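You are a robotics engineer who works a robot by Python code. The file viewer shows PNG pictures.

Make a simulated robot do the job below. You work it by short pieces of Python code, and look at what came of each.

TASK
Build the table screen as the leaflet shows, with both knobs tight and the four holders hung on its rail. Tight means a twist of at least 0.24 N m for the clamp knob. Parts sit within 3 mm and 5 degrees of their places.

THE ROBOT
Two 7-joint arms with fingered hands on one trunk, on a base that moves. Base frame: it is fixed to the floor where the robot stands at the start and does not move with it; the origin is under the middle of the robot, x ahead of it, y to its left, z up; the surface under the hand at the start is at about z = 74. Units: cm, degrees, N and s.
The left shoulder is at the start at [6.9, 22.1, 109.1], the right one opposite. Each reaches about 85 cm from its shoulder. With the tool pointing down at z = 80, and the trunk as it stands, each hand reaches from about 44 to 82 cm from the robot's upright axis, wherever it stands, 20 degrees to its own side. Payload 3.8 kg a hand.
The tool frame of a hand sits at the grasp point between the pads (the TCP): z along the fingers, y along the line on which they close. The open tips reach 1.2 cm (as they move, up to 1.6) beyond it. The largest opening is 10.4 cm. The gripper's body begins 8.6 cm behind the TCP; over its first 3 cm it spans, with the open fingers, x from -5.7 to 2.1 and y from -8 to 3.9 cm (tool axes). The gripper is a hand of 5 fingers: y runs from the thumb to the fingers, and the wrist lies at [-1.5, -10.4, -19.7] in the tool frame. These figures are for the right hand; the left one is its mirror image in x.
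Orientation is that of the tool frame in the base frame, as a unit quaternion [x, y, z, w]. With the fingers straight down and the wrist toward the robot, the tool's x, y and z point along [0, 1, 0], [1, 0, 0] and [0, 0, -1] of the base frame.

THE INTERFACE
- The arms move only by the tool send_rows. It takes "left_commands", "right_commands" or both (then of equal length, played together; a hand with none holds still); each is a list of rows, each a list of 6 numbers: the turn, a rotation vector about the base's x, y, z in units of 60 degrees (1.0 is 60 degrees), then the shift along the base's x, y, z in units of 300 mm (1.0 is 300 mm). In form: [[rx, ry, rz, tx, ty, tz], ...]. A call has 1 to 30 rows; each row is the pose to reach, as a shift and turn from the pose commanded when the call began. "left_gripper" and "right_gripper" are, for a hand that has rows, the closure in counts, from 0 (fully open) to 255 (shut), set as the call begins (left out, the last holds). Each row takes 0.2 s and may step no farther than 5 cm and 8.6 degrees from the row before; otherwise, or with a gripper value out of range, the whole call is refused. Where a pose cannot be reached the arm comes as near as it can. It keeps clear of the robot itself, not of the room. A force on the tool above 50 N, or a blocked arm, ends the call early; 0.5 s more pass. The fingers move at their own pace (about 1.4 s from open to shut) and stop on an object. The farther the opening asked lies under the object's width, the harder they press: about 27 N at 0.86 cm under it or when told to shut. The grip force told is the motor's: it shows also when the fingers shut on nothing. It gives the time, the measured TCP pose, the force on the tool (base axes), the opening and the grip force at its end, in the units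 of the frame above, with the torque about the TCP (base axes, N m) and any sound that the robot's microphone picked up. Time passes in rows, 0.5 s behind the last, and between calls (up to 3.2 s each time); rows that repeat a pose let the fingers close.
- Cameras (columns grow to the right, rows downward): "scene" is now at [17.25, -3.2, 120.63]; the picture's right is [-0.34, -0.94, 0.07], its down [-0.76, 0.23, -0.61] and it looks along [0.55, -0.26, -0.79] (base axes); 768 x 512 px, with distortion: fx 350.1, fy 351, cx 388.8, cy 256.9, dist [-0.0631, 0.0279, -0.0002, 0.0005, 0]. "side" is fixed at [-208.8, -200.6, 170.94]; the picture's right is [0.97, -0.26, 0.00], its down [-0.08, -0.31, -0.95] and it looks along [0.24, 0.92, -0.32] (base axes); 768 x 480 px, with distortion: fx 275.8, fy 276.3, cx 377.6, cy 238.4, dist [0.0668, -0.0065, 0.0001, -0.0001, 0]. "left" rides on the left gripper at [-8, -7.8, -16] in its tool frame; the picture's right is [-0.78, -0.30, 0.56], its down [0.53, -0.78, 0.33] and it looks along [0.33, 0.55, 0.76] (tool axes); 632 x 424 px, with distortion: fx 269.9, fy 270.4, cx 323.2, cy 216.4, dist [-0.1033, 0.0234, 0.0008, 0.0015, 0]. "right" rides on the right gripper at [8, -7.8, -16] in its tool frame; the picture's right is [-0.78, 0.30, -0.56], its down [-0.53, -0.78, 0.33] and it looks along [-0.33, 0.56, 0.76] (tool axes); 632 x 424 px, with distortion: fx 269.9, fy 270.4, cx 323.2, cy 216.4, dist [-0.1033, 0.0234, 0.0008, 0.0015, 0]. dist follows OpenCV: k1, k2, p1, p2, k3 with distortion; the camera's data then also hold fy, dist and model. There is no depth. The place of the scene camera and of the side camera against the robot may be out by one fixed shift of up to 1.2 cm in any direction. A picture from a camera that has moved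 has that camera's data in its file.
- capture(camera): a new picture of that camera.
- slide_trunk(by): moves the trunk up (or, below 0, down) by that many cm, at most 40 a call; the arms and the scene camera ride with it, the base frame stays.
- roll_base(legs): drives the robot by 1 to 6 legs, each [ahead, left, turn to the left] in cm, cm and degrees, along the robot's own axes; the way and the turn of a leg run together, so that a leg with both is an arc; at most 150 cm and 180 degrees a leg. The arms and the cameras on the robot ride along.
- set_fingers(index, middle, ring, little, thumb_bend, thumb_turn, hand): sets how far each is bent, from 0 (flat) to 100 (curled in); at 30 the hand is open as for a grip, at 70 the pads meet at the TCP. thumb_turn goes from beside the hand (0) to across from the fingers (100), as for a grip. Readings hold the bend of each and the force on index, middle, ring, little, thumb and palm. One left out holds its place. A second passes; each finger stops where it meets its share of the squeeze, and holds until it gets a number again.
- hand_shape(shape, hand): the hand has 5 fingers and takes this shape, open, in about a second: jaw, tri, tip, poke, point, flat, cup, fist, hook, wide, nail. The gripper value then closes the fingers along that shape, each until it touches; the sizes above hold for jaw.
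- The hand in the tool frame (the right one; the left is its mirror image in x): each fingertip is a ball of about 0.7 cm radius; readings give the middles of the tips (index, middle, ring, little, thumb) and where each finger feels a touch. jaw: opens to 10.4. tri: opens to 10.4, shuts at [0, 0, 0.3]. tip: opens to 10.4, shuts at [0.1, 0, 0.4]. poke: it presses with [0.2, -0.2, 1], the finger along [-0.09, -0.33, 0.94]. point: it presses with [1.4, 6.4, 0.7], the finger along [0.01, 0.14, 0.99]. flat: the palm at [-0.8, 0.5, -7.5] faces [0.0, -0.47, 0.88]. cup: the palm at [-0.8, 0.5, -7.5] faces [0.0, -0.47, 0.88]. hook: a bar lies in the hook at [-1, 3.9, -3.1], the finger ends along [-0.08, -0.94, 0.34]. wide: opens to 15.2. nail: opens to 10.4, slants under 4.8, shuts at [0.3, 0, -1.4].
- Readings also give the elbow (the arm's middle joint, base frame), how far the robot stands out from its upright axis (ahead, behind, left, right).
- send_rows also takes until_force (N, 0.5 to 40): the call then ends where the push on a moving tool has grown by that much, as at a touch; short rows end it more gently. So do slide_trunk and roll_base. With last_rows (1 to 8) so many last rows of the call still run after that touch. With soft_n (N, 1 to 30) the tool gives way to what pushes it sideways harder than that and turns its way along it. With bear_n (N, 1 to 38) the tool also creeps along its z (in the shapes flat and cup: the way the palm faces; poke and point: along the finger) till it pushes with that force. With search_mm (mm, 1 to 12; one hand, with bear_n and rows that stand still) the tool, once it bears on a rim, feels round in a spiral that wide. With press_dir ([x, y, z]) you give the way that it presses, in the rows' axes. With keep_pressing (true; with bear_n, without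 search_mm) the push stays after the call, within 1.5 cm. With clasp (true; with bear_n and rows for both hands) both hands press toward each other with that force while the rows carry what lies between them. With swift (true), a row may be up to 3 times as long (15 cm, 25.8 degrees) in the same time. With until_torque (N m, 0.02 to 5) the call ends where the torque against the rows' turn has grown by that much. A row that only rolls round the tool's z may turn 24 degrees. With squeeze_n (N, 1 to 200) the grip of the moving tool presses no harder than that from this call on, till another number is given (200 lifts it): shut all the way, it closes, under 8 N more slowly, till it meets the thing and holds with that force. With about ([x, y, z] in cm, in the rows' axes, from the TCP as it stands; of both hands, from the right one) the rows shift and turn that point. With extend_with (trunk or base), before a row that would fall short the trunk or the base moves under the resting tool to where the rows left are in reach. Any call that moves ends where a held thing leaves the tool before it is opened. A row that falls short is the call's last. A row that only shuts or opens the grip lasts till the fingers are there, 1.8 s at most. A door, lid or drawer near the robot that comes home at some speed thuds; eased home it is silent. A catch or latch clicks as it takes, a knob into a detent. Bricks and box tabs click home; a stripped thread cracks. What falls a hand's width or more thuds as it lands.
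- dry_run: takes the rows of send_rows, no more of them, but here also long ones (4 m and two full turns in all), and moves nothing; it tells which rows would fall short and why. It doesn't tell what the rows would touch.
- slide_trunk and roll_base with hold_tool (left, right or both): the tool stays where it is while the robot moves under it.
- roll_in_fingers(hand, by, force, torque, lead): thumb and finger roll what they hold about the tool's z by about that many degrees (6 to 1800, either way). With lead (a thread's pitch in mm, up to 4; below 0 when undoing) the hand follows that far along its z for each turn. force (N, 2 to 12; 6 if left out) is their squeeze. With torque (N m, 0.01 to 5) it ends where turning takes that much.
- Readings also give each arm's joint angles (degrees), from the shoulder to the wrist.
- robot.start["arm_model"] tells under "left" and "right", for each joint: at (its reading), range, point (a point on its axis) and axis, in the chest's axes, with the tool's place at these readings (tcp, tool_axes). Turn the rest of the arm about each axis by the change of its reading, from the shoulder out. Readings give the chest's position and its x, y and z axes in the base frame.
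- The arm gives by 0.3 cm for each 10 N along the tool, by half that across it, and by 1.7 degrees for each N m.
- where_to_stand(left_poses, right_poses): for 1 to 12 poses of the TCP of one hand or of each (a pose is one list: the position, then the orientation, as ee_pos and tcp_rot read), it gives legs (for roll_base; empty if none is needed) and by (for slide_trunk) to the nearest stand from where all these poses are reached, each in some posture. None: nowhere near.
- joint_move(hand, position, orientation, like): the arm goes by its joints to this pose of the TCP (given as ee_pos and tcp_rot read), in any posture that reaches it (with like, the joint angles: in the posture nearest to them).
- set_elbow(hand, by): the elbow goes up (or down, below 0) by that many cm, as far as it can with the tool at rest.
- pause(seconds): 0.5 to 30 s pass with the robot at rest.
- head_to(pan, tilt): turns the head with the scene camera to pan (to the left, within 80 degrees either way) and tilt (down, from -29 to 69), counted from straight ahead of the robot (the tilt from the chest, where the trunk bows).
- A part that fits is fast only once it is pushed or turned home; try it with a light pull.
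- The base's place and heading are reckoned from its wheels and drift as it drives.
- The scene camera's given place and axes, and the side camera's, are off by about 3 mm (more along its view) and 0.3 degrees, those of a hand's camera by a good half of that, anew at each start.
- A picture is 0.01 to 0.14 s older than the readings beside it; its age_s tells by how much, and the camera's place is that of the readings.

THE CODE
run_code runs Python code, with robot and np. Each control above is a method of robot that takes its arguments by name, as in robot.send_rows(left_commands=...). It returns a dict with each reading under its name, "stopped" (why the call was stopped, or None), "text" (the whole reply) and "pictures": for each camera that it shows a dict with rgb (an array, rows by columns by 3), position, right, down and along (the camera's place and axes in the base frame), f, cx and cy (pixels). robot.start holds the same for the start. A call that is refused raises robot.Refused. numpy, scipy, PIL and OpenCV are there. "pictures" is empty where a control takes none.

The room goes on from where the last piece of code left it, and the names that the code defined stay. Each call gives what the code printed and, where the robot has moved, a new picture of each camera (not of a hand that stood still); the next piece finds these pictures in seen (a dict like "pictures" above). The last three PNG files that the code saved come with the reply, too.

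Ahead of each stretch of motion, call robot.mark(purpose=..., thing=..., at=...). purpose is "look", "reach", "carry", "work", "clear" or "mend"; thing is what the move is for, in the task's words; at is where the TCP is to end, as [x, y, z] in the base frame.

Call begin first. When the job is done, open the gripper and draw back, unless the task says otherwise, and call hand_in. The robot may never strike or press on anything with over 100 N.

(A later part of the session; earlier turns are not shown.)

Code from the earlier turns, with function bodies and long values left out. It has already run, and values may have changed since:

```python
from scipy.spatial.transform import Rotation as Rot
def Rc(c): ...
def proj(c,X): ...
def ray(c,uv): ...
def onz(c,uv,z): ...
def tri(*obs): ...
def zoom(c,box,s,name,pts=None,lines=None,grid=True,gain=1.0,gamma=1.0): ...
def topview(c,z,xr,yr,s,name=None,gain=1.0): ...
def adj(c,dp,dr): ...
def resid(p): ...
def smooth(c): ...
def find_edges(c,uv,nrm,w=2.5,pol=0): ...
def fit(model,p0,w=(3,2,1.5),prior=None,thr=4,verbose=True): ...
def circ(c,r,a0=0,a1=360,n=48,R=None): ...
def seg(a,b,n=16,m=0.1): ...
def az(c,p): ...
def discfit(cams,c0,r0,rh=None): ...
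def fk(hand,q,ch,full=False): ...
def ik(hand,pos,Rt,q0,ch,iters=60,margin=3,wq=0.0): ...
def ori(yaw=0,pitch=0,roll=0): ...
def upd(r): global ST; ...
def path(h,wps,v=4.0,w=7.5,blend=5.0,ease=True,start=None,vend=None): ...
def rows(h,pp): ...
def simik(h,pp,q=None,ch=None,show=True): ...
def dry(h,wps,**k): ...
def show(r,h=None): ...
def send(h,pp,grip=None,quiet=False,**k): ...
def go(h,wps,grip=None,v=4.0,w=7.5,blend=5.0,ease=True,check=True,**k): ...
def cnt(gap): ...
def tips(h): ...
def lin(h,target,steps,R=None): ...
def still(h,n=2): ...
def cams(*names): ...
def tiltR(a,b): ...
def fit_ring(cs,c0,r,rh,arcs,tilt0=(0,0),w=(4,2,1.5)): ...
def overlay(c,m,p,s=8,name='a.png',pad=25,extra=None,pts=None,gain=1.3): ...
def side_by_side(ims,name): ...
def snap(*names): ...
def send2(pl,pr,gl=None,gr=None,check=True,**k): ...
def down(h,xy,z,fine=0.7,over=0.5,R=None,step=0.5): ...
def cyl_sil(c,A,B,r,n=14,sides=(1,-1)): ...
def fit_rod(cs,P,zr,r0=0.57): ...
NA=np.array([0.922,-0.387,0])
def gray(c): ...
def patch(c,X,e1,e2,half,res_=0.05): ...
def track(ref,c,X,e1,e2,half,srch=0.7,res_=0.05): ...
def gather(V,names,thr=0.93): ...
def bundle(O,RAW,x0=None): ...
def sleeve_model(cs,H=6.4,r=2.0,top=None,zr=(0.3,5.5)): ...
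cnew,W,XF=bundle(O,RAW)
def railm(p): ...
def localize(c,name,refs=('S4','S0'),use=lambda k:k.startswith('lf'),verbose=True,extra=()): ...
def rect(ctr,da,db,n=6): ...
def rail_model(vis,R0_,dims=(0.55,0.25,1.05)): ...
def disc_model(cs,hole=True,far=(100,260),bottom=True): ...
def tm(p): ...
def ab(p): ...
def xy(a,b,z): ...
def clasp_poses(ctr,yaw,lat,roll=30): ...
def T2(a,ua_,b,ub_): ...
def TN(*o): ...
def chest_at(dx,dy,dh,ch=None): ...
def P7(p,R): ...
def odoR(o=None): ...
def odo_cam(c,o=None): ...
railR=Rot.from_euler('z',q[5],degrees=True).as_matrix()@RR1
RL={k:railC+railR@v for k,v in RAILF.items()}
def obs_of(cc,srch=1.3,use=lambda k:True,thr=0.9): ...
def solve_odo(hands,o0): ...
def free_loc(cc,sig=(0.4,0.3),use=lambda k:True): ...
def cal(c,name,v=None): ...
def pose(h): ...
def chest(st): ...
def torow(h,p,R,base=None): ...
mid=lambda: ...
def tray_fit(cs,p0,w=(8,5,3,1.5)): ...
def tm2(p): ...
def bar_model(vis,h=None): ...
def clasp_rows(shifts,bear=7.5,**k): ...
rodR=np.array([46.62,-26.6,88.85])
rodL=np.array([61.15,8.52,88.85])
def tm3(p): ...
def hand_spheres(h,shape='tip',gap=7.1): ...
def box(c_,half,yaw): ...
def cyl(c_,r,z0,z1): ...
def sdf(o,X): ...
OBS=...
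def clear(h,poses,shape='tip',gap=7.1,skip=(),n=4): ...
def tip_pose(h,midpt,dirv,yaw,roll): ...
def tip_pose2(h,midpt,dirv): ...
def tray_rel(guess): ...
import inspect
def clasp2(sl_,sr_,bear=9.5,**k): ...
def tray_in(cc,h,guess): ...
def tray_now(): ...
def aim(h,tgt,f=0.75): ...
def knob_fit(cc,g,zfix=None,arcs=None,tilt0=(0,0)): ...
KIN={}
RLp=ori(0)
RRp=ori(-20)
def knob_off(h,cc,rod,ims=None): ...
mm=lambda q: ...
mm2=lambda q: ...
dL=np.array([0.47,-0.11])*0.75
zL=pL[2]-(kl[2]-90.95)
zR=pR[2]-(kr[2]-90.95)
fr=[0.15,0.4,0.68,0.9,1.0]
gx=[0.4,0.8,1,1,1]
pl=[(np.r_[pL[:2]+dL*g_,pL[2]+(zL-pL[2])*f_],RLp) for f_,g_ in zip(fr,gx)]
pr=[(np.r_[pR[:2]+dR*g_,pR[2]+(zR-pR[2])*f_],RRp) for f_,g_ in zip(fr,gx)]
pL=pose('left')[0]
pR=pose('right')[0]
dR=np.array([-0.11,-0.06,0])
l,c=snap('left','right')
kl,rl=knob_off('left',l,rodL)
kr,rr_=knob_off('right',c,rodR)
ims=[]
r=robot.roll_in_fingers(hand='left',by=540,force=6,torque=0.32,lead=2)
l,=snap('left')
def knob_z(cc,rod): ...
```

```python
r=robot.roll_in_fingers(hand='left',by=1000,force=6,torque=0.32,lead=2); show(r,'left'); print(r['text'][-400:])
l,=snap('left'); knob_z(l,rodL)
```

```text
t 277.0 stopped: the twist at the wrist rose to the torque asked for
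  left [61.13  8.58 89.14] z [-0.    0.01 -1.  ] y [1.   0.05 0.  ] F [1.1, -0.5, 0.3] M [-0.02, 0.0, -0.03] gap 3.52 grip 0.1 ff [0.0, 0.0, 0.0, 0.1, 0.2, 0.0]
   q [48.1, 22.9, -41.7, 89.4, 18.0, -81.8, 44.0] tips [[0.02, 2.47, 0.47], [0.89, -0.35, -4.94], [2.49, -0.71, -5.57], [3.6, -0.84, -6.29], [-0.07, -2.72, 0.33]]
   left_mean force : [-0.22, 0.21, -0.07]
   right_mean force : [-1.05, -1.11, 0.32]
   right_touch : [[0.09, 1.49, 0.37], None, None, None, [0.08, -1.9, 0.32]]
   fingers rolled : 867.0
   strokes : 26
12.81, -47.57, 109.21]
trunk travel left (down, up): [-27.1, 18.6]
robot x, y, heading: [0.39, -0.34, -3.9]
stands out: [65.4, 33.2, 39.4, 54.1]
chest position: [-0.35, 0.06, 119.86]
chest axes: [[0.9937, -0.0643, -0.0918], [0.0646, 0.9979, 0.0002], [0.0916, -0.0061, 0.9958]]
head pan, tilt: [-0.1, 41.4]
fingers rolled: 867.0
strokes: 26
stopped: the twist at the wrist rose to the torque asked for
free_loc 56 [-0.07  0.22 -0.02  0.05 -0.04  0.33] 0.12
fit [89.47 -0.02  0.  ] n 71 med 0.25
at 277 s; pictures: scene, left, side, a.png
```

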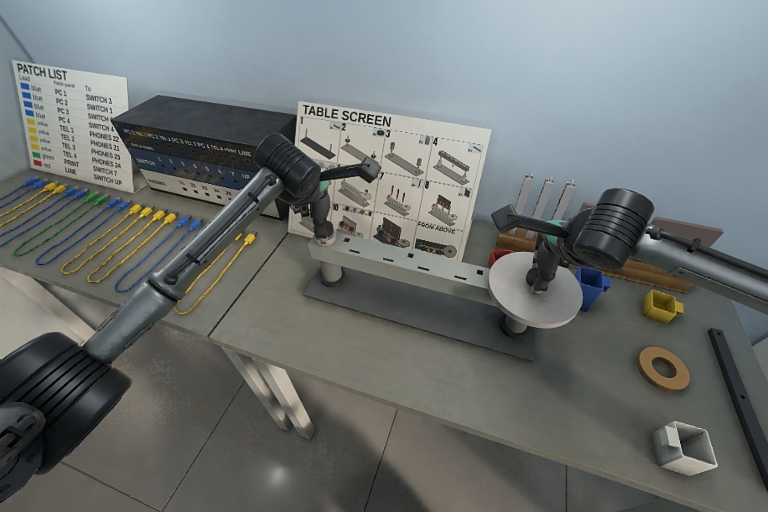

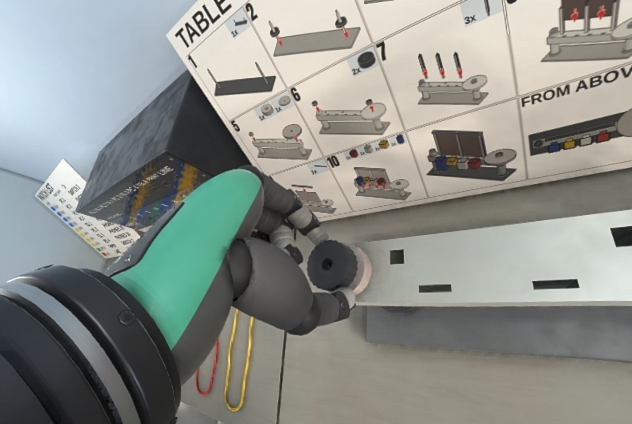

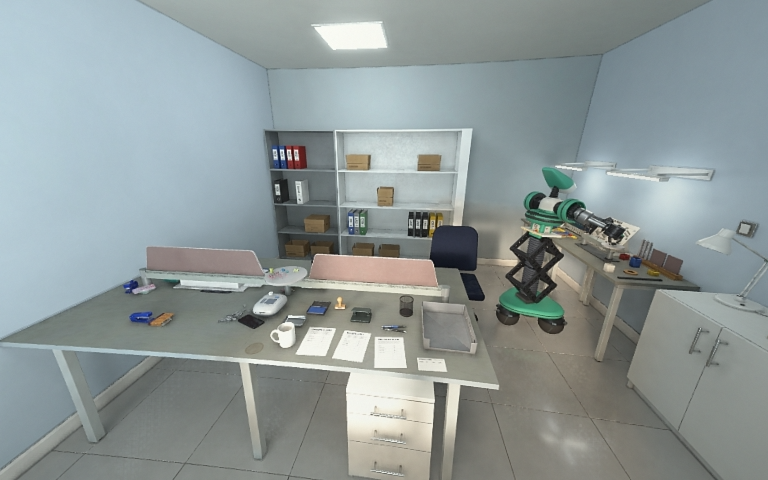

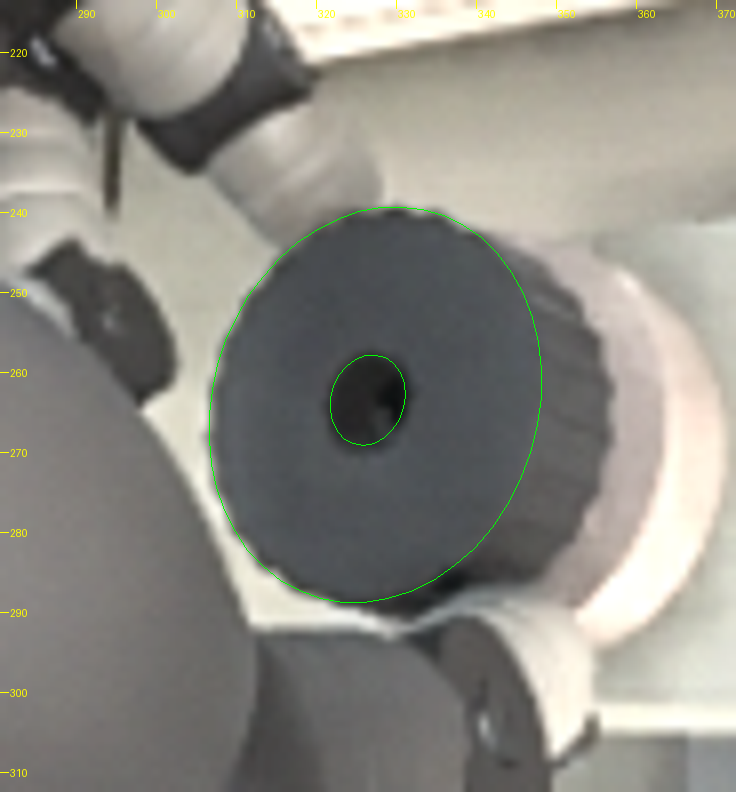

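```python
robot.mark(purpose='work',thing='right knob',at=[46.68,-26.71,89.0])
r=robot.roll_in_fingers(hand='right',by=1500,force=6,torque=0.32,lead=2); show(r,'right'); print(r['text'][-200:])
c,=snap('right'); knob_z(c,rodR)
```

```text
t 336.3 stopped: None
  right [ 46.76 -26.64  89.15] z [-0. -0. -1.] y [ 0.94 -0.34 -0.  ] F [-0.3, 0.3, 1.0] M [0.0, -0.04, 0.0] gap 3.84 grip 0.1 ff [1.2, 0.0, 0.0, 0.0, 0.1, 0.0]
   q [50.0, 61.4, -59.3, 120.6, 32.5, -78.8, 72.4] tips [[0.12, 2.32, 0.2], [-0.9, -0.27, -5.04], [-2.43, -0.65, -5.91], [-3.65, -0.67, -6.55], [0.1, -2.8, 0.33]]
   left_touch : [None, None, None, None, [-0.11, -1.94, 0.22]]
   right_touch : [[0.25, 2.5, 1.2], None, None, None, None]
   fingers rolled : 1147.0
   strokes : 30
.0]
chest position: [-0.34, 0.09, 119.86]
chest axes: [[0.9937, -0.0644, -0.0919], [0.0646, 0.9979, -0.0001], [0.0917, -0.0058, 0.9958]]
head pan, tilt: [-0.1, 41.4]
fingers rolled: 1147.0
strokes: 30
free_loc 13 [0.14 0.24 0.04 0.07 0.12 0.06] 0.08
fit [89.45  0.05  0.  ] n 66 med 0.3
at 336 s; pictures: scene, right, side, a.png
```

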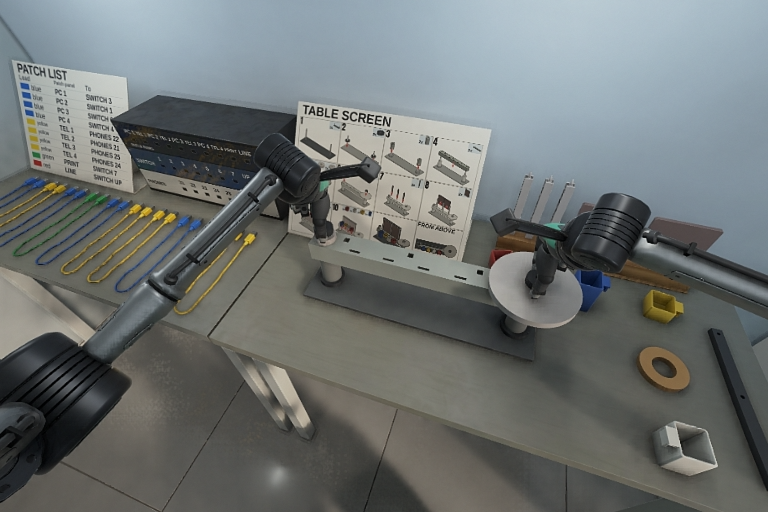

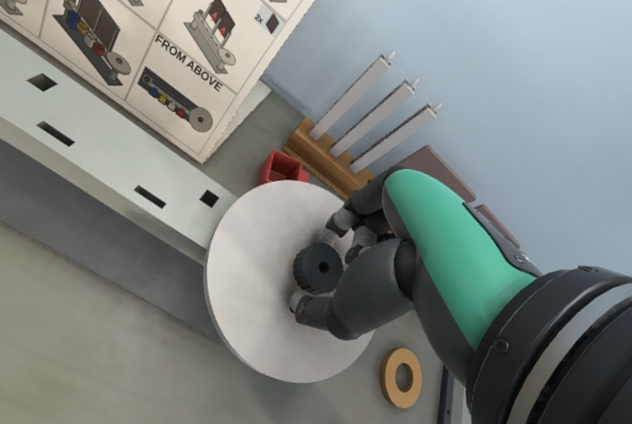

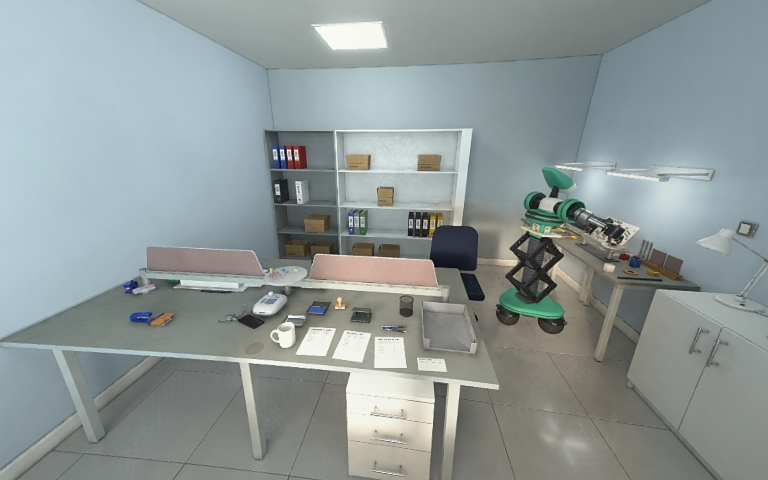

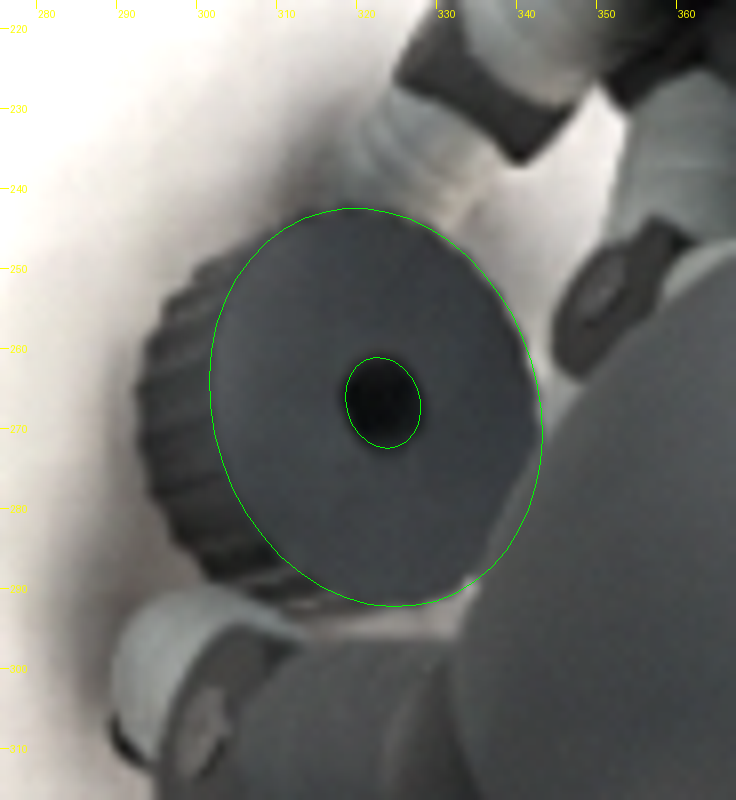

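```python
p,R=pose('right'); r=send('right',[(p+[0,0,0.2],R)],quiet=True)
r=robot.roll_in_fingers(hand='right',by=900,force=6,torque=0.32,lead=0.5); show(r,'right'); print(r['text'][-200:])
c,=snap('right'); knob_z(c,rodR)
```

```text
t 408.5 stopped: the grip shut on nothing
  right [ 45.06 -26.37  89.  ] z [ 0.01  0.02 -1.  ] y [ 0.59 -0.81 -0.01] F [-1.3, 0.6, 4.5] M [0.06, 0.04, -0.04] gap 3.1 grip 0.1 ff [0.0, 0.1, 0.0, 0.0, 0.3, 0.1]
   q [95.3, 53.4, -109.0, 117.9, 48.0, -90.3, 121.4] tips [[0.0, 3.36, 0.43], [-0.96, -0.38, -4.71], [-2.57, -0.73, -5.44], [-3.71, -0.85, -6.21], [-0.02, -1.28, 0.27]]
   left_mean force : [-0.64, 0.18, -0.05]
   left_touch : [None, None, None, None, [-0.1, -1.93, 0.21]]
   right_mean force : [-0.86, 0.53, 3.88]
   fingers rolled : 348.0
   strokes : 7
, 119.88]
chest axes: [[0.9937, -0.0643, -0.0913], [0.0646, 0.9979, -0.0002], [0.0911, -0.0057, 0.9958]]
head pan, tilt: [-0.1, 41.4]
fingers rolled: 348.0
strokes: 7
stopped: the grip shut on nothing
free_loc 5 [0.33 0.24 0.14 0.14 0.2  0.23] 0.08
fit [89.52  0.03 -0.  ] n 70 med 0.25
at 409 s; pictures: scene, right, side, a.png
```

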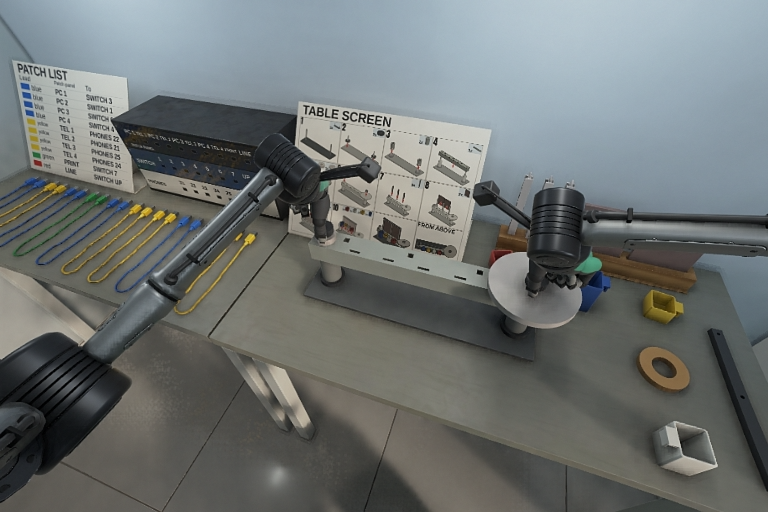

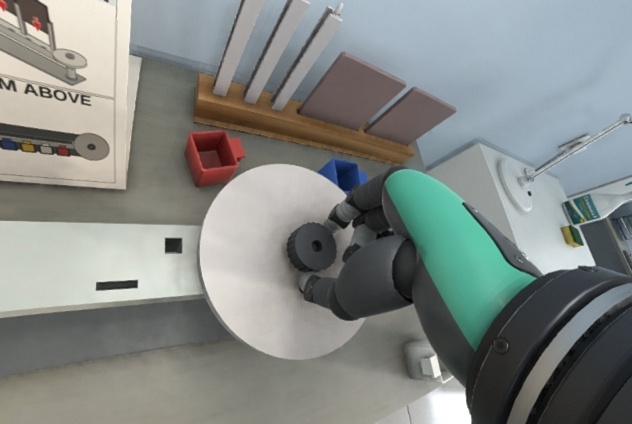

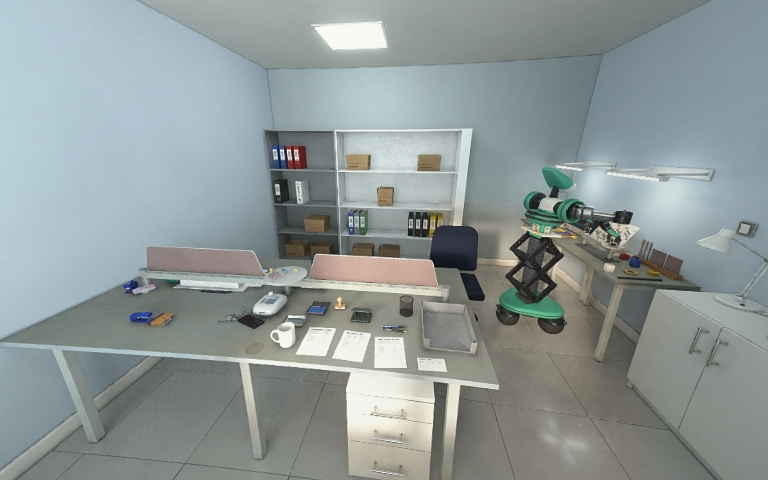

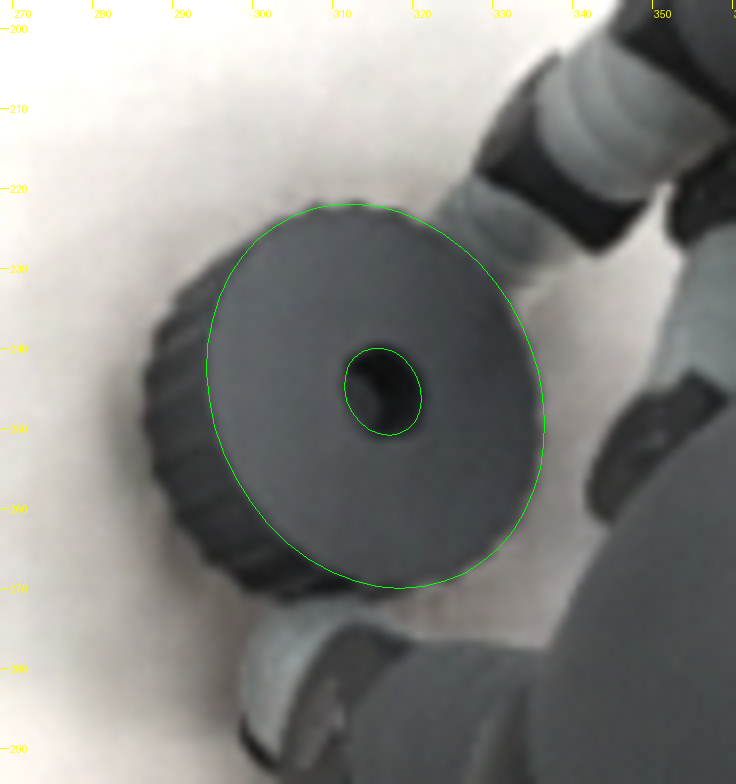

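```python
robot.mark(purpose='mend',thing='right knob',at=[46.55,-26.65,89.45])
p,R=pose('right'); R1=ori(-8)
pp=path('right',[(p+[0,0,1.6],None),([46.55,-26.65,91.3],R1)],v=1.2,w=7,blend=1)
d=robot.dry_run(right_commands=rows('right',pp)); print(d['text'][:60]); simik('right',pp)
r=send('right',pp,grip=cnt(7))
r=robot.hand_shape(shape='tri',hand='right'); show(r,'right')
c,=snap('right'); c2,x=free_loc(c)
mm=lambda q:[(c,circ([q[0],q[1],89.47],0.40,n=24)),(c,circ([q[0],q[1],89.47],1.755,n=48))]
q=fit(mm,rodR[:2]-x[:2],w=(4,2,1.5),thr=2); overlay(c,mm,q,name='a.png',gain=1.5)
```

```text
every row is in reach
right fingertips at the last pose, as 
right q [ 101.   68. -112.  122.   46.  -59.   74.] elbow [ 14. -49. 120.] err 0.0 0.0 worst 0.02
t 411.1 stopped: None
  right [ 46.7  -26.8   91.35] z [-0. -0. -1.] y [ 0.99 -0.14 -0.  ] F [-0.9, -0.3, -0.2] M [-0.01, 0.0, 0.01] gap 7.1 grip 0.0 ff [0.1, 0.1, 0.1, 0.1, 0.0, 0.0]
   q [100.8, 68.4, -111.1, 122.3, 46.4, -59.8, 73.0] tips [[0.01, 4.21, 0.37], [-0.88, -0.32, -4.7], [-2.57, -0.73, -5.44], [-3.57, -0.83, -6.22], [0.02, -4.33, 0.24]]
   left_touch : [None, None, None, None, [-0.02, -1.85, 0.27]]
   right joints allow a turn about the tool's z of : [120.0, -210.0]
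t 412.0 stopped: None
  right [ 46.69 -26.79  91.35] z [ 0.  0. -1.] y [ 0.99 -0.14  0.  ] F [0.4, 0.1, 0.0] M [0.01, -0.06, -0.02] gap 9.44 grip 0.0 ff [0.0, 0.0, 0.0, 0.1, 0.0, 0.1]
   q [100.8, 68.4, -111.1, 122.3, 46.4, -59.8, 73.1] tips [[0.76, 5.86, 0.23], [-0.92, 5.14, 0.52], [-2.57, -0.73, -5.44], [-3.57, -0.83, -6.22], [0.0, -5.94, 0.12]]
   left_touch : [None, None, None, None, [-0.05, -1.85, 0.33]]
free_loc 22 [-0.08  0.18  0.12 -0.03  0.11  0.17] 0.13
fit [ 46.71 -26.74] n 68 med 0.27
at 412 s; pictures: scene, right, side, a.png
```

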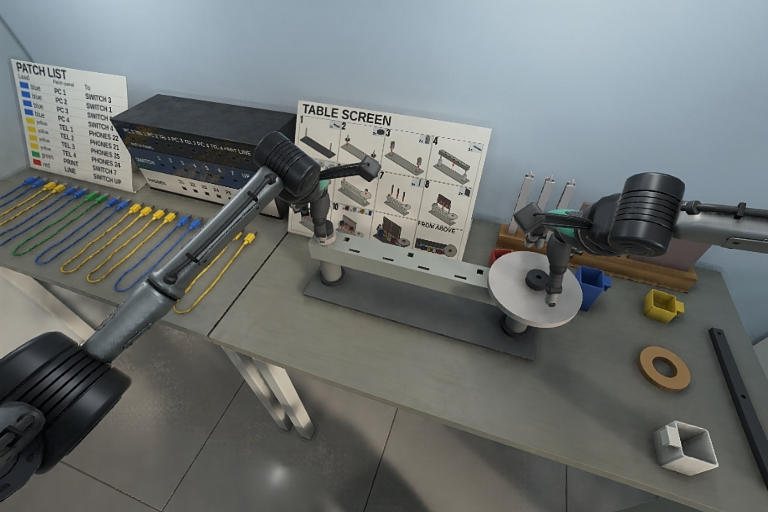

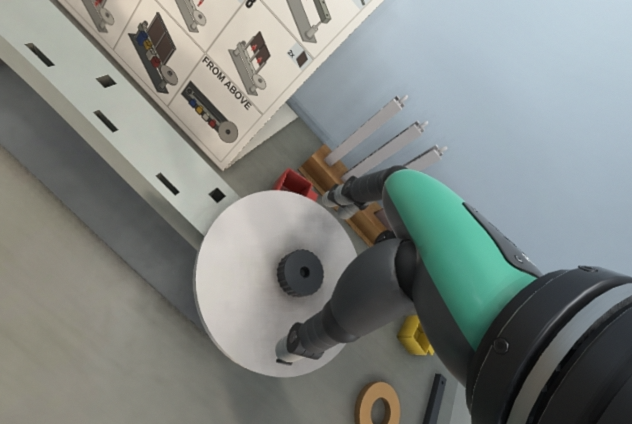

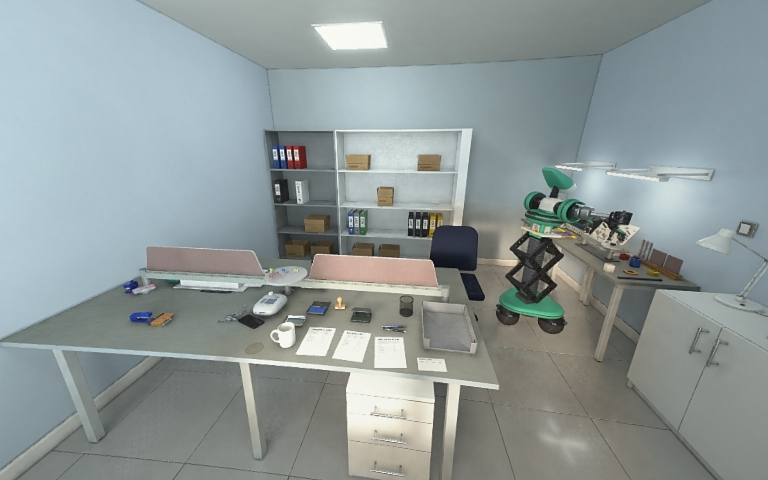

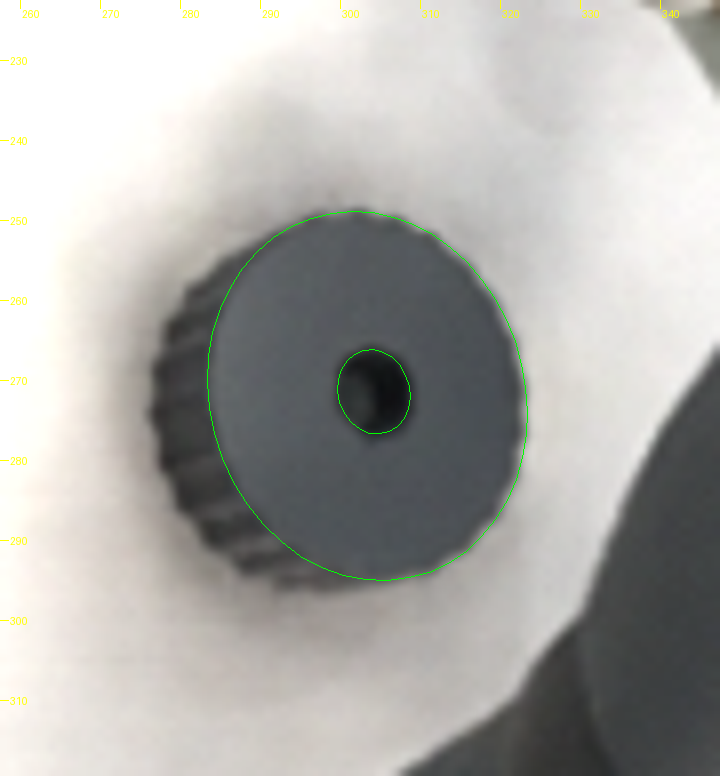

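```python
p,R=pose('right')
pp=path('right',[([p[0]-0.03,p[1]+0.05,89.42],R1)],v=0.8)
r=send('right',pp,grip=cnt(5.5))
r=send('right',still('right',1),grip=255,squeeze_n=22)
r=send('right',still('right',2))
c,=snap('right'); u_,v_=proj(c,[*rodR[:2],89.4])[0].astype(int); kb0=zoom(c,(u_-50,v_-45,u_+50,v_+45),6,'a.png',gain=1.6)
```

```text
t 415.9 stopped: None
  right [ 46.64 -26.74  89.31] z [ 0.  0. -1.] y [ 0.99 -0.14  0.  ] F [0.6, 0.3, -0.2] M [-0.02, 0.03, 0.01] gap 5.37 grip 0.0 ff [0.1, 0.0, 0.0, 0.0, 0.1, 0.0]
   q [98.2, 67.5, -111.8, 121.3, 43.3, -58.3, 75.1] tips [[0.8, 3.4, 0.37], [-0.87, 3.42, 0.4], [-2.57, -0.73, -5.44], [-3.57, -0.83, -6.22], [-0.03, -3.4, 0.34]]
   left_touch : [None, None, None, None, [-0.08, -1.93, 0.35]]
   right joints allow a turn about the tool's z of : [120.0, -210.0]
t 417.8 stopped: None
  right [ 46.55 -26.88  89.22] z [ 0.  0. -1.] y [ 0.99 -0.14  0.  ] F [-1.6, -1.6, 0.6] M [-0.03, -0.02, 0.0] gap 2.53 grip 22.3 ff [10.7, 7.3, 0.1, 0.0, 20.6, 0.0]
   q [98.2, 67.5, -111.8, 121.4, 43.2, -58.3, 75.2] tips [[0.77, 1.87, 0.43], [-0.98, 1.8, 0.24], [-2.47, -0.75, -6.1], [-3.65, -0.72, -6.56], [0.02, -2.27, 0.26]]
   left_mean force : [-0.68, 0.05, 0.1]
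   left_touch : [None, None, None, None, [0.0, -1.83, 0.24]]
   right_mean force : [0.04, -0.21, -0.25]
   right_touch : [[0.81, 1.35, 0.37], [-0.65, 1.56, 0.31], None, None, [0.02, -1.81, 0.28]]
   right joints allow a turn about the tool's z of : [120.0, -210.0]
t 418.7 stopped: None
  right [ 46.56 -26.88  89.23] z [ 0.  0. -1.] y [ 0.99 -0.14  0.  ] F [-1.5, -0.3, 0.3] M [-0.01, -0.03, -0.04] gap 2.47 grip 22.1 ff [10.8, 7.3, 0.0, 0.0, 21.1, 0.0]
   q [98.2, 67.5, -111.8, 121.3, 43.2, -58.3, 75.2] tips [[0.96, 1.9, 0.36], [-0.98, 1.8, 0.24], [-2.49, -0.5, -6.5], [-3.73, -0.62, -7.2], [0.02, -2.27, 0.26]]
   left_mean force : [-0.97, 0.4, 0.07]
   left_touch : [None, None, None, None, [-0.08, -1.89, 0.32]]
   right_mean force : [-1.94, -0.34, -0.25]
   right_touch : [[0.82, 1.38, 0.38], [-0.63, 1.34, 0.35], None, None, [0.02, -1.81, 0.32]]
   right joints allow a turn about the tool's z of : [120.0, -210.0]
at 419 s; pictures: scene, right, side, a.png
```

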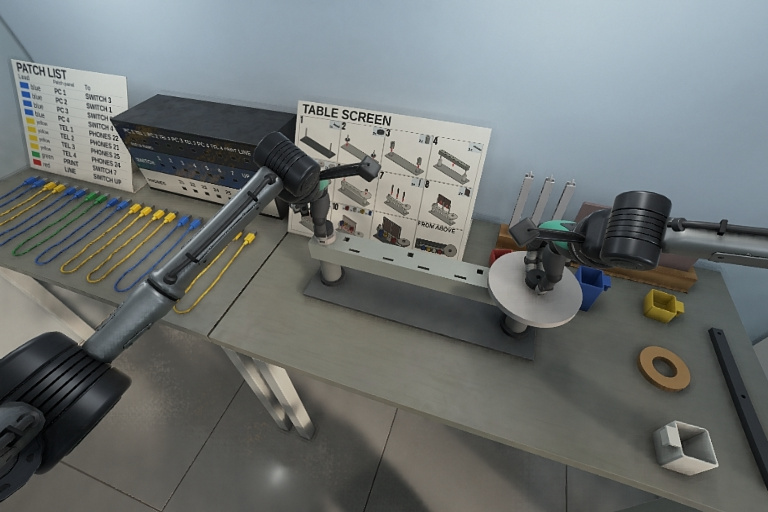

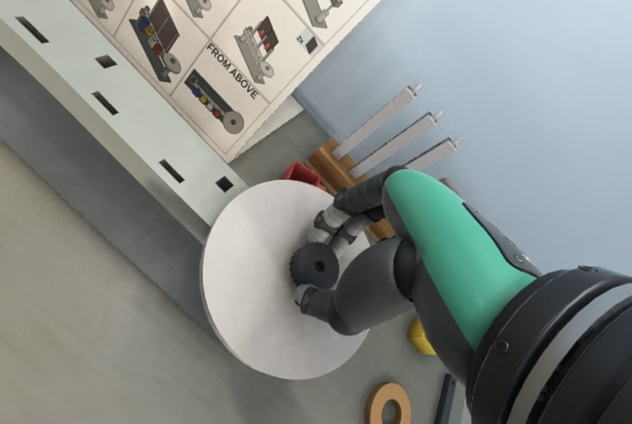

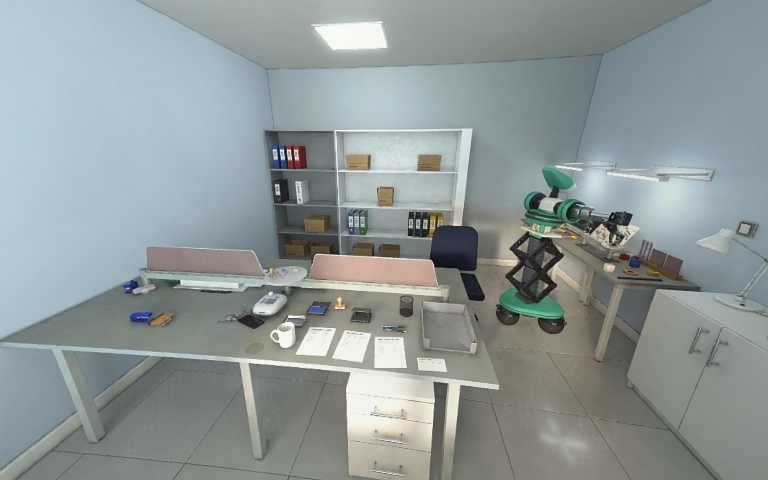

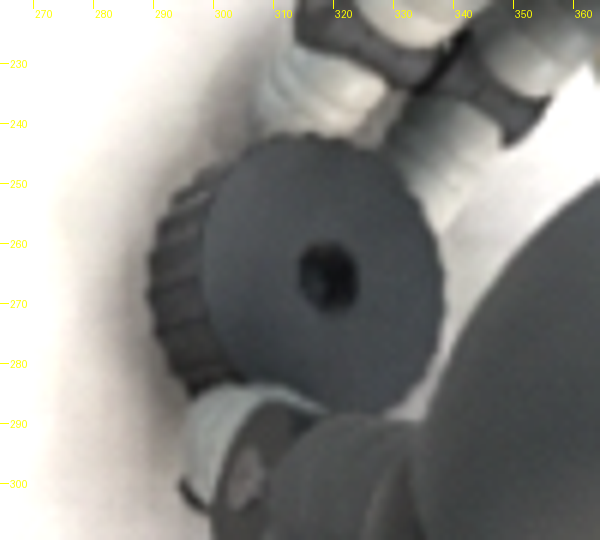

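```python
robot.mark(purpose='work',thing='right knob',at=[46.6,-26.8,89.25])
p,R=pose('right'); pc=p+[0.06,0.07,0.03]
pp=[(pc,Rot.from_euler('z',-a_,degrees=True).as_matrix()@R) for a_ in np.arange(2,50.1,2.0)]
d=robot.dry_run(right_commands=rows('right',pp)); print(d['text'][:40])
r=send('right',pp,until_torque=0.32)
print('yaw',np.degrees(np.arctan2(*pose('right')[1][[1,0],1])))
c,=snap('right'); u_,v_=proj(c,[*rodR[:2],89.4])[0].astype(int); kb1=zoom(c,(u_-50,v_-45,u_+50,v_+45),6,None,gain=1.6); side_by_side([kb0,kb1],'a.png')
```

```text
every row is in reach
right fingertips a
t 421.4 stopped: stopped in row 9 (right hand): the torque grew by the amount asked; the commanded pose is now the measured one
  right [ 46.58 -26.86  89.22] z [ 0. -0. -1.] y [ 0.92 -0.39  0.  ] F [-2.0, -1.1, -0.5] M [-0.01, -0.04, 0.36] gap 2.16 grip 21.9 ff [12.3, 8.2, 0.1, 0.0, 24.6, 0.0]
   q [97.7, 62.7, -111.4, 120.9, 41.7, -69.6, 91.5] tips [[1.03, 1.72, 0.34], [-0.97, 1.76, 0.39], [-2.49, -0.5, -6.5], [-3.73, -0.62, -7.2], [-0.38, -2.39, 0.25]]
   left_touch : [None, None, None, None, [-0.1, -1.9, 0.29]]
   right_touch : [[0.78, 1.25, 0.37], [-0.72, 1.34, 0.43], None, None, [-0.13, -1.92, 0.26]]
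   right joints allow a turn about the tool's z of : [100.0, -230.0]
   stopped in row 9 (right hand) : the torque grew by the amount asked; the commanded pose is now the measured one
yaw -22.728493088268404
at 421 s; pictures: scene, right, side, a.png
```

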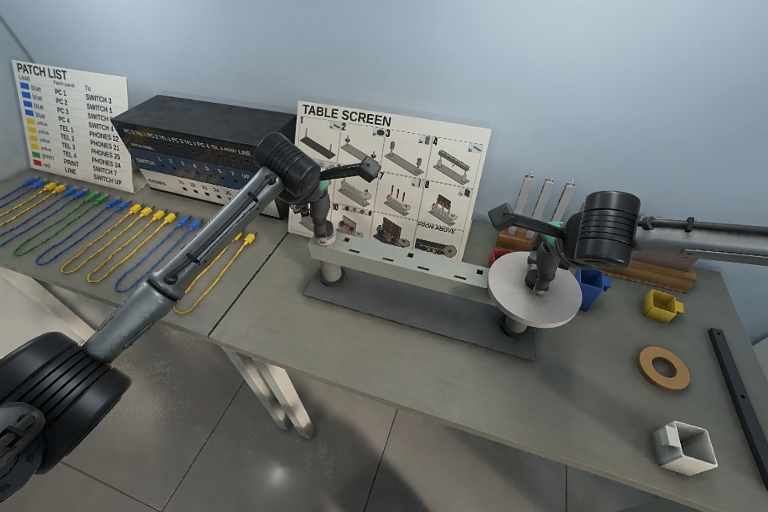

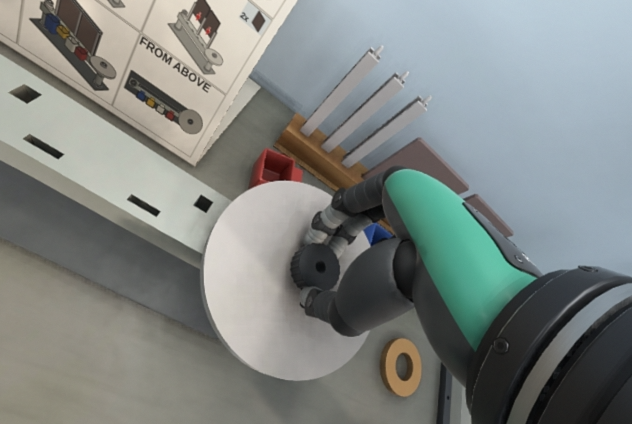

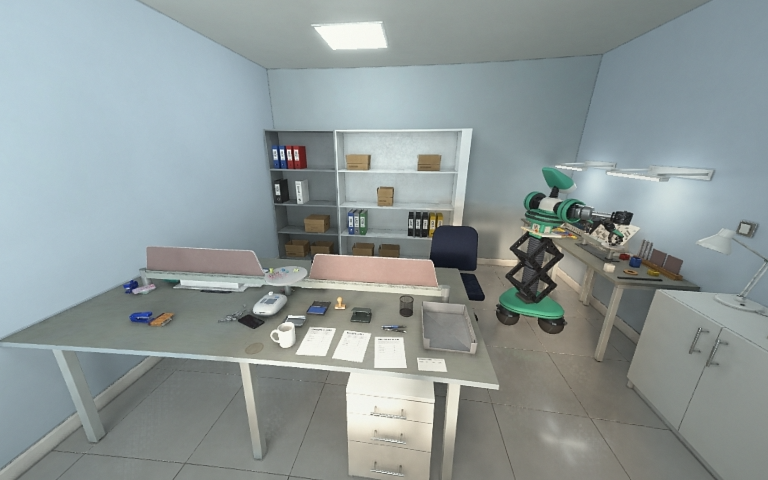

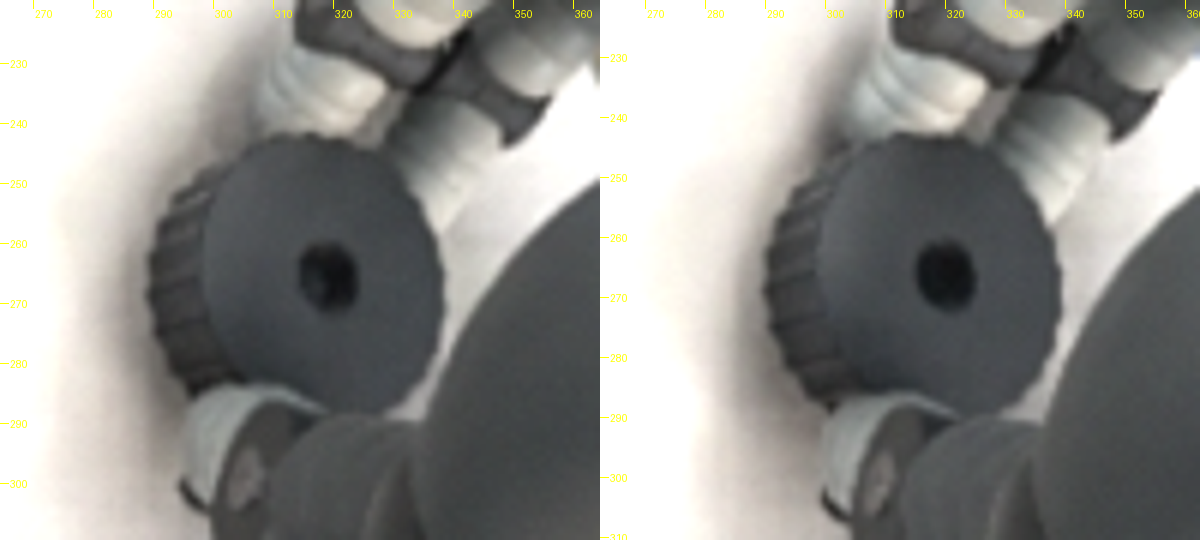

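```python
print(RL if len(str(RL))<900 else list(RL)); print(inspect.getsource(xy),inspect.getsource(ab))
YT=np.degrees(np.arctan2(NA[1],NA[0])); print('table yaw',YT, 'rail yaw',np.degrees(np.arctan2(railR[1,0],railR[0,0])))
OBS.pop('knobR',None); OBS['kR']=cyl(rodR,1.8,87.7,89.5); OBS['ringL']=cyl(rodL,2.2,86.5,89.5)
l,=snap('left'); p,R=pose('left')
CAMREL={'left':(R.T@(l['position']-p),R.T@Rc(l).T)}
c,=snap('right'); p,R=pose('right'); CAMREL['right']=(R.T@(c['position']-p),R.T@Rc(c).T)
def vcam(h,p,R):
    cc=dict(l if h=='left' else c); t,M=CAMREL[h]; cc['position']=p+R@t; A=R@M; cc['right'],cc['down'],cc['along']=A[:,0],A[:,1],A[:,2]; return cc
T_=np.array([xy(54.2,b_,z_) for b_ in(27.6,15.1,2.6) for z_ in(86.5,103)])
for (a_,b_,z_,yw,pt) in[(38,40,100,-55,30),(38,42,98,-60,25),(40,44,98,-65,25),(36,40,100,-50,35),(40,44,100,-70,30)]:
    P_=np.array(xy(a_,b_,z_)); R_=ori(yw,pt); vc=vcam('left',P_,R_)
    print((a_,b_,z_,yw,pt),'cam',ab(vc['position']),proj(vc,T_).round(0).tolist()); simik('left',path('left',[(P_,R_)]))
```

```text
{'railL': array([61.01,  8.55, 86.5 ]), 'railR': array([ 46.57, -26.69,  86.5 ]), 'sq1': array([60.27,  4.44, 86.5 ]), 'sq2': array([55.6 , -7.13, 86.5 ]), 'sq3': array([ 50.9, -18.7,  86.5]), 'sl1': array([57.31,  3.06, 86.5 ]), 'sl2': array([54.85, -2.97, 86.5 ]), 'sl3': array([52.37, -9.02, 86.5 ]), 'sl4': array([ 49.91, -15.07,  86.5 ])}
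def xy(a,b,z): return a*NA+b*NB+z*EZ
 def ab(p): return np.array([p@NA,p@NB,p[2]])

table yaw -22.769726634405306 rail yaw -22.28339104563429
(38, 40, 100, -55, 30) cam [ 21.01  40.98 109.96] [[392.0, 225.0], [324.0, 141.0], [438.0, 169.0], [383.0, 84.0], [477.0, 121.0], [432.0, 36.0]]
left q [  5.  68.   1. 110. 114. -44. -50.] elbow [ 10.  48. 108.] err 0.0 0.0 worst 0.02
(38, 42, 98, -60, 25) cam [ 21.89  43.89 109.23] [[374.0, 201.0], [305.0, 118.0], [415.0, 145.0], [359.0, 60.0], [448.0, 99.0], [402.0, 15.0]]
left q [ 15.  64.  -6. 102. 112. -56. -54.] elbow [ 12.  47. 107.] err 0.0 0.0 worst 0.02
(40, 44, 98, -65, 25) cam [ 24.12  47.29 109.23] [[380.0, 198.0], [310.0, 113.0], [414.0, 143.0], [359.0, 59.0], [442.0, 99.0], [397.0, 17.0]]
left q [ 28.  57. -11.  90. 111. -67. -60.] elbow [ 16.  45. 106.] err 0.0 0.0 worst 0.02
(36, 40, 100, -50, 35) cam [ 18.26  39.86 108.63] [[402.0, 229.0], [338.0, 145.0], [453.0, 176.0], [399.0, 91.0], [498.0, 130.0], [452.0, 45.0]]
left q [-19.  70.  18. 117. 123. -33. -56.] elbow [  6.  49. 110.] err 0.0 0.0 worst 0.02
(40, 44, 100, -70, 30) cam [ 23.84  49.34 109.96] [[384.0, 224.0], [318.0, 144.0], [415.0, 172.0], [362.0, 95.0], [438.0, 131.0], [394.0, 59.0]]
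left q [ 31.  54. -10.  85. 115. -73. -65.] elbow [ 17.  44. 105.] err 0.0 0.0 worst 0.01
at 421 s; pictures: none, as the robot has not moved
```

```python
YR=-22.3; RS=ori(YR)
POST=[np.array(xy(76.55,b_,92.85)) for b_ in(-2.6,-6.6,-10.55)]
robot.mark(purpose='clear',thing='knobs',at=[46.6,-26.9,93])
pL,RLn=pose('left'); pR,RRn=pose('right')
r=send2([(pL,RLn),(pL,RLn),(pL+[0,0,0.5],RLn),(pL+[0,0,1.8],RLn),(pL+[0,0,3.2],RLn)],[(pR,RRn),(pR,RRn),(pR+[0,0,0.5],RRn),(pR+[0,0,1.8],RRn),(pR+[0,0,3.2],RRn)],gl=cnt(5.5),gr=cnt(4.6))
assert r['stopped'] is None
robot.mark(purpose='reach',thing='post',at=[float(v) for v in POST[2]+[0,0,-3]])
PARK=(np.array(xy(41,42,101)),ori(-55,36))
pl=path('left',[(pose('left')[0]+[-1,1,4],None),PARK],v=3.5,w=6.5,blend=4)
pr=path('right',[(pose('right')[0]+[4,-2,5],RS),(POST[2]+[-2,1,6.5],RS),(POST[2]+[0,0,3.6],RS)],v=3.2,blend=4)
print(clear('right',pr,shape='tri',gap=4.6,n=3),clear('left',pl,n=2))
r=send2(pl,pr)
l,c,sc=snap('left','right','scene')
```

```text
t 423.9 stopped: None
  left [60.99  8.56 92.41] z [ 0.  0. -1.] y [1.   0.05 0.  ] F [0.0, -0.2, 0.0] M [-0.04, 0.07, 0.01] gap 5.48 grip 0.0 ff [0.1, 0.0, 0.1, 0.0, 0.1, 0.0]
   q [50.3, 22.8, -40.4, 91.4, 19.4, -85.9, 43.1] tips [[0.03, 3.57, 0.39], [0.9, -0.4, -4.66], [2.56, -0.73, -5.47], [3.62, -0.77, -6.14], [0.05, -3.66, 0.3]]
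  right [ 46.64 -26.71  92.49] z [ 0.  0. -1.] y [ 0.92 -0.4   0.  ] F [1.1, 0.2, -0.5] M [0.0, 0.0, 0.0] gap 4.65 grip 0.0 ff [0.0, 0.0, 0.1, 0.1, 0.1, 0.1]
   q [100.3, 63.8, -108.6, 122.5, 46.1, -72.7, 88.9] tips [[0.88, 3.0, 0.38], [-0.81, 3.07, 0.41], [-2.5, -0.66, -5.47], [-3.55, -0.79, -6.16], [-0.04, -3.08, 0.28]]
   left joints allow a turn about the tool's z of : [110.0, -100.0]
   right joints allow a turn about the tool's z of : [100.0, -230.0]
  err L [-0.11 -0.01  0.03] R [0.06 0.15 0.07]
[('post3', (2.3, 40)), ('wall', (2.6, 13)), ('kR', (2.8, 40))] [('ringL', (3.4, 9)), ('slL', (5.2, 9))]
t 426.9 stopped: None
  left [ 54.1   22.88 101.08] z [ 0.34 -0.48 -0.81] y [ 0.47 -0.66  0.59] F [0.2, 0.0, 0.3] M [0.0, 0.02, 0.02] gap 5.48 grip 0.1 ff [0.1, 0.1, 0.0, 0.0, 0.1, 0.0]
   q [13.7, 52.6, 2.6, 102.1, 107.5, -54.3, -52.5] tips [[0.03, 3.57, 0.39], [0.9, -0.4, -4.66], [2.56, -0.73, -5.47], [3.62, -0.77, -6.14], [0.05, -3.66, 0.3]]
  right [ 66.51 -39.22  96.38] z [-0.  0. -1.] y [ 0.92 -0.38 -0.  ] F [0.9, 1.0, -0.7] M [0.01, 0.01, -0.04] gap 4.65 grip 0.2 ff [0.0, 0.0, 0.0, 0.0, 0.1, 0.0]
   q [98.4, 43.5, -101.9, 62.5, 70.2, -54.4, 47.1] tips [[0.88, 3.0, 0.38], [-0.81, 3.07, 0.41], [-2.5, -0.66, -5.47], [-3.55, -0.79, -6.16], [0.0, -3.14, 0.3]]
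   left joints allow a turn about the tool's z of : [140.0, -30.0]
   right joints allow a turn about the tool's z of : [60.0, -60.0]
  err L [0.04 0.02 0.08] R [ 0.02  0.13 -0.07]
at 427 s; pictures: scene, right, left, side
```

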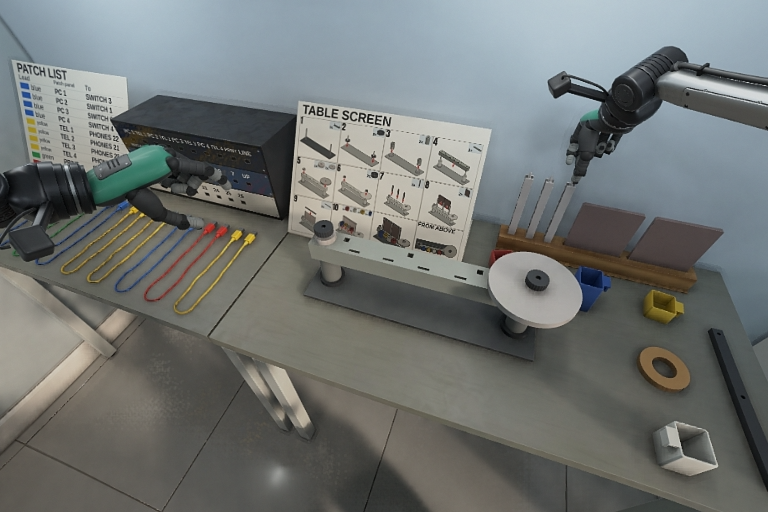

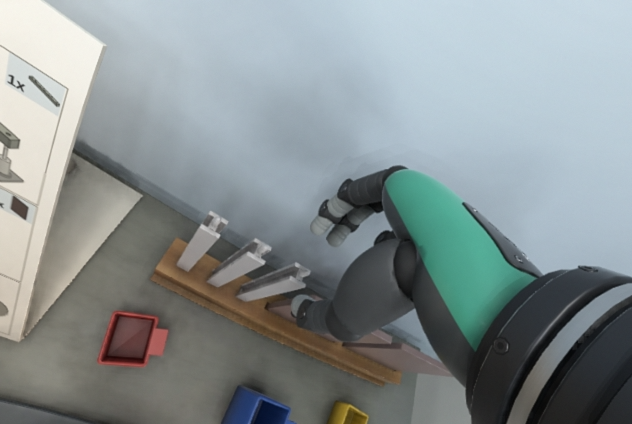

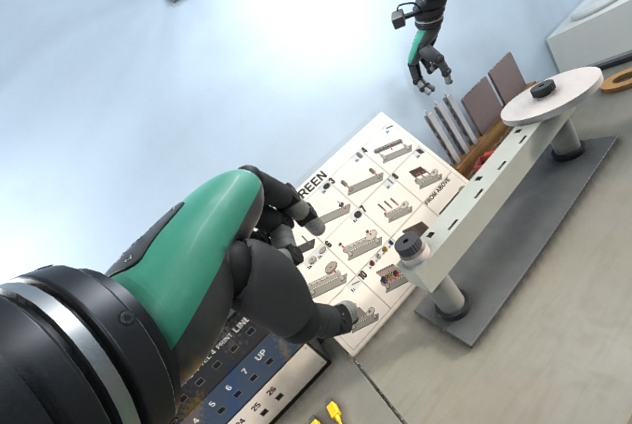

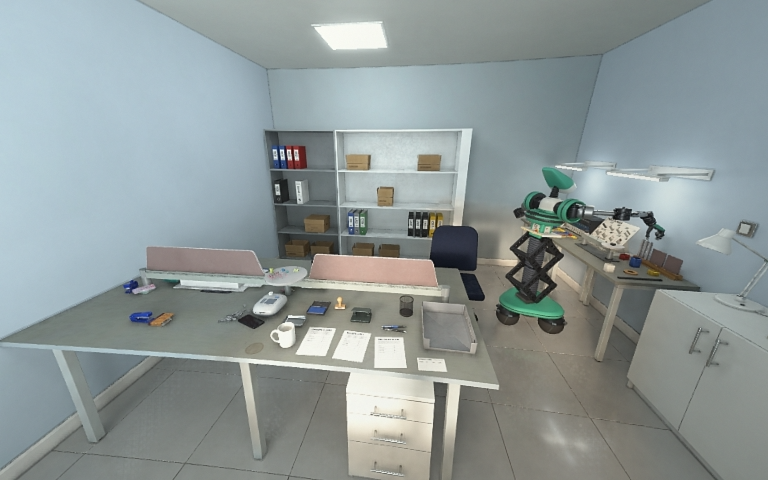

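```python
def RZ(y): return Rot.from_euler('z',y,degrees=True).as_matrix()
def boxlines(ctr,da,db,z0,z1,Rm):
    ctr=np.array(ctr); Q=[np.array([sa*da,sb*db,0]) for sa,sb in((-1,-1),(1,-1),(1,1),(-1,1))]; L=[]
    for i in range(4):
        L.append(seg(ctr+Rm@(Q[i]+[0,0,z0]),ctr+Rm@(Q[i]+[0,0,z1]),6,0))
        for z in(z0,z1): L.append(seg(ctr+Rm@(Q[i]+[0,0,z]),ctr+Rm@(Q[(i+1)%4]+[0,0,z]),4,0))
    return L
Ls=[proj(c,e) for P_ in POST for e in boxlines(P_,0.6,0.75,-15.05,0,RZ(YR))]
a1=zoom(c,(165,200,325,315),7,'a.png',gain=1.3)
a2=zoom(c,(165,200,325,315),7,'b.png',lines=Ls,gain=1.3)
W['Rp3']=c; W['Lp3']=l; W['Sp3']=sc
```

```text
at 427 s; pictures: a.png, b.png
```

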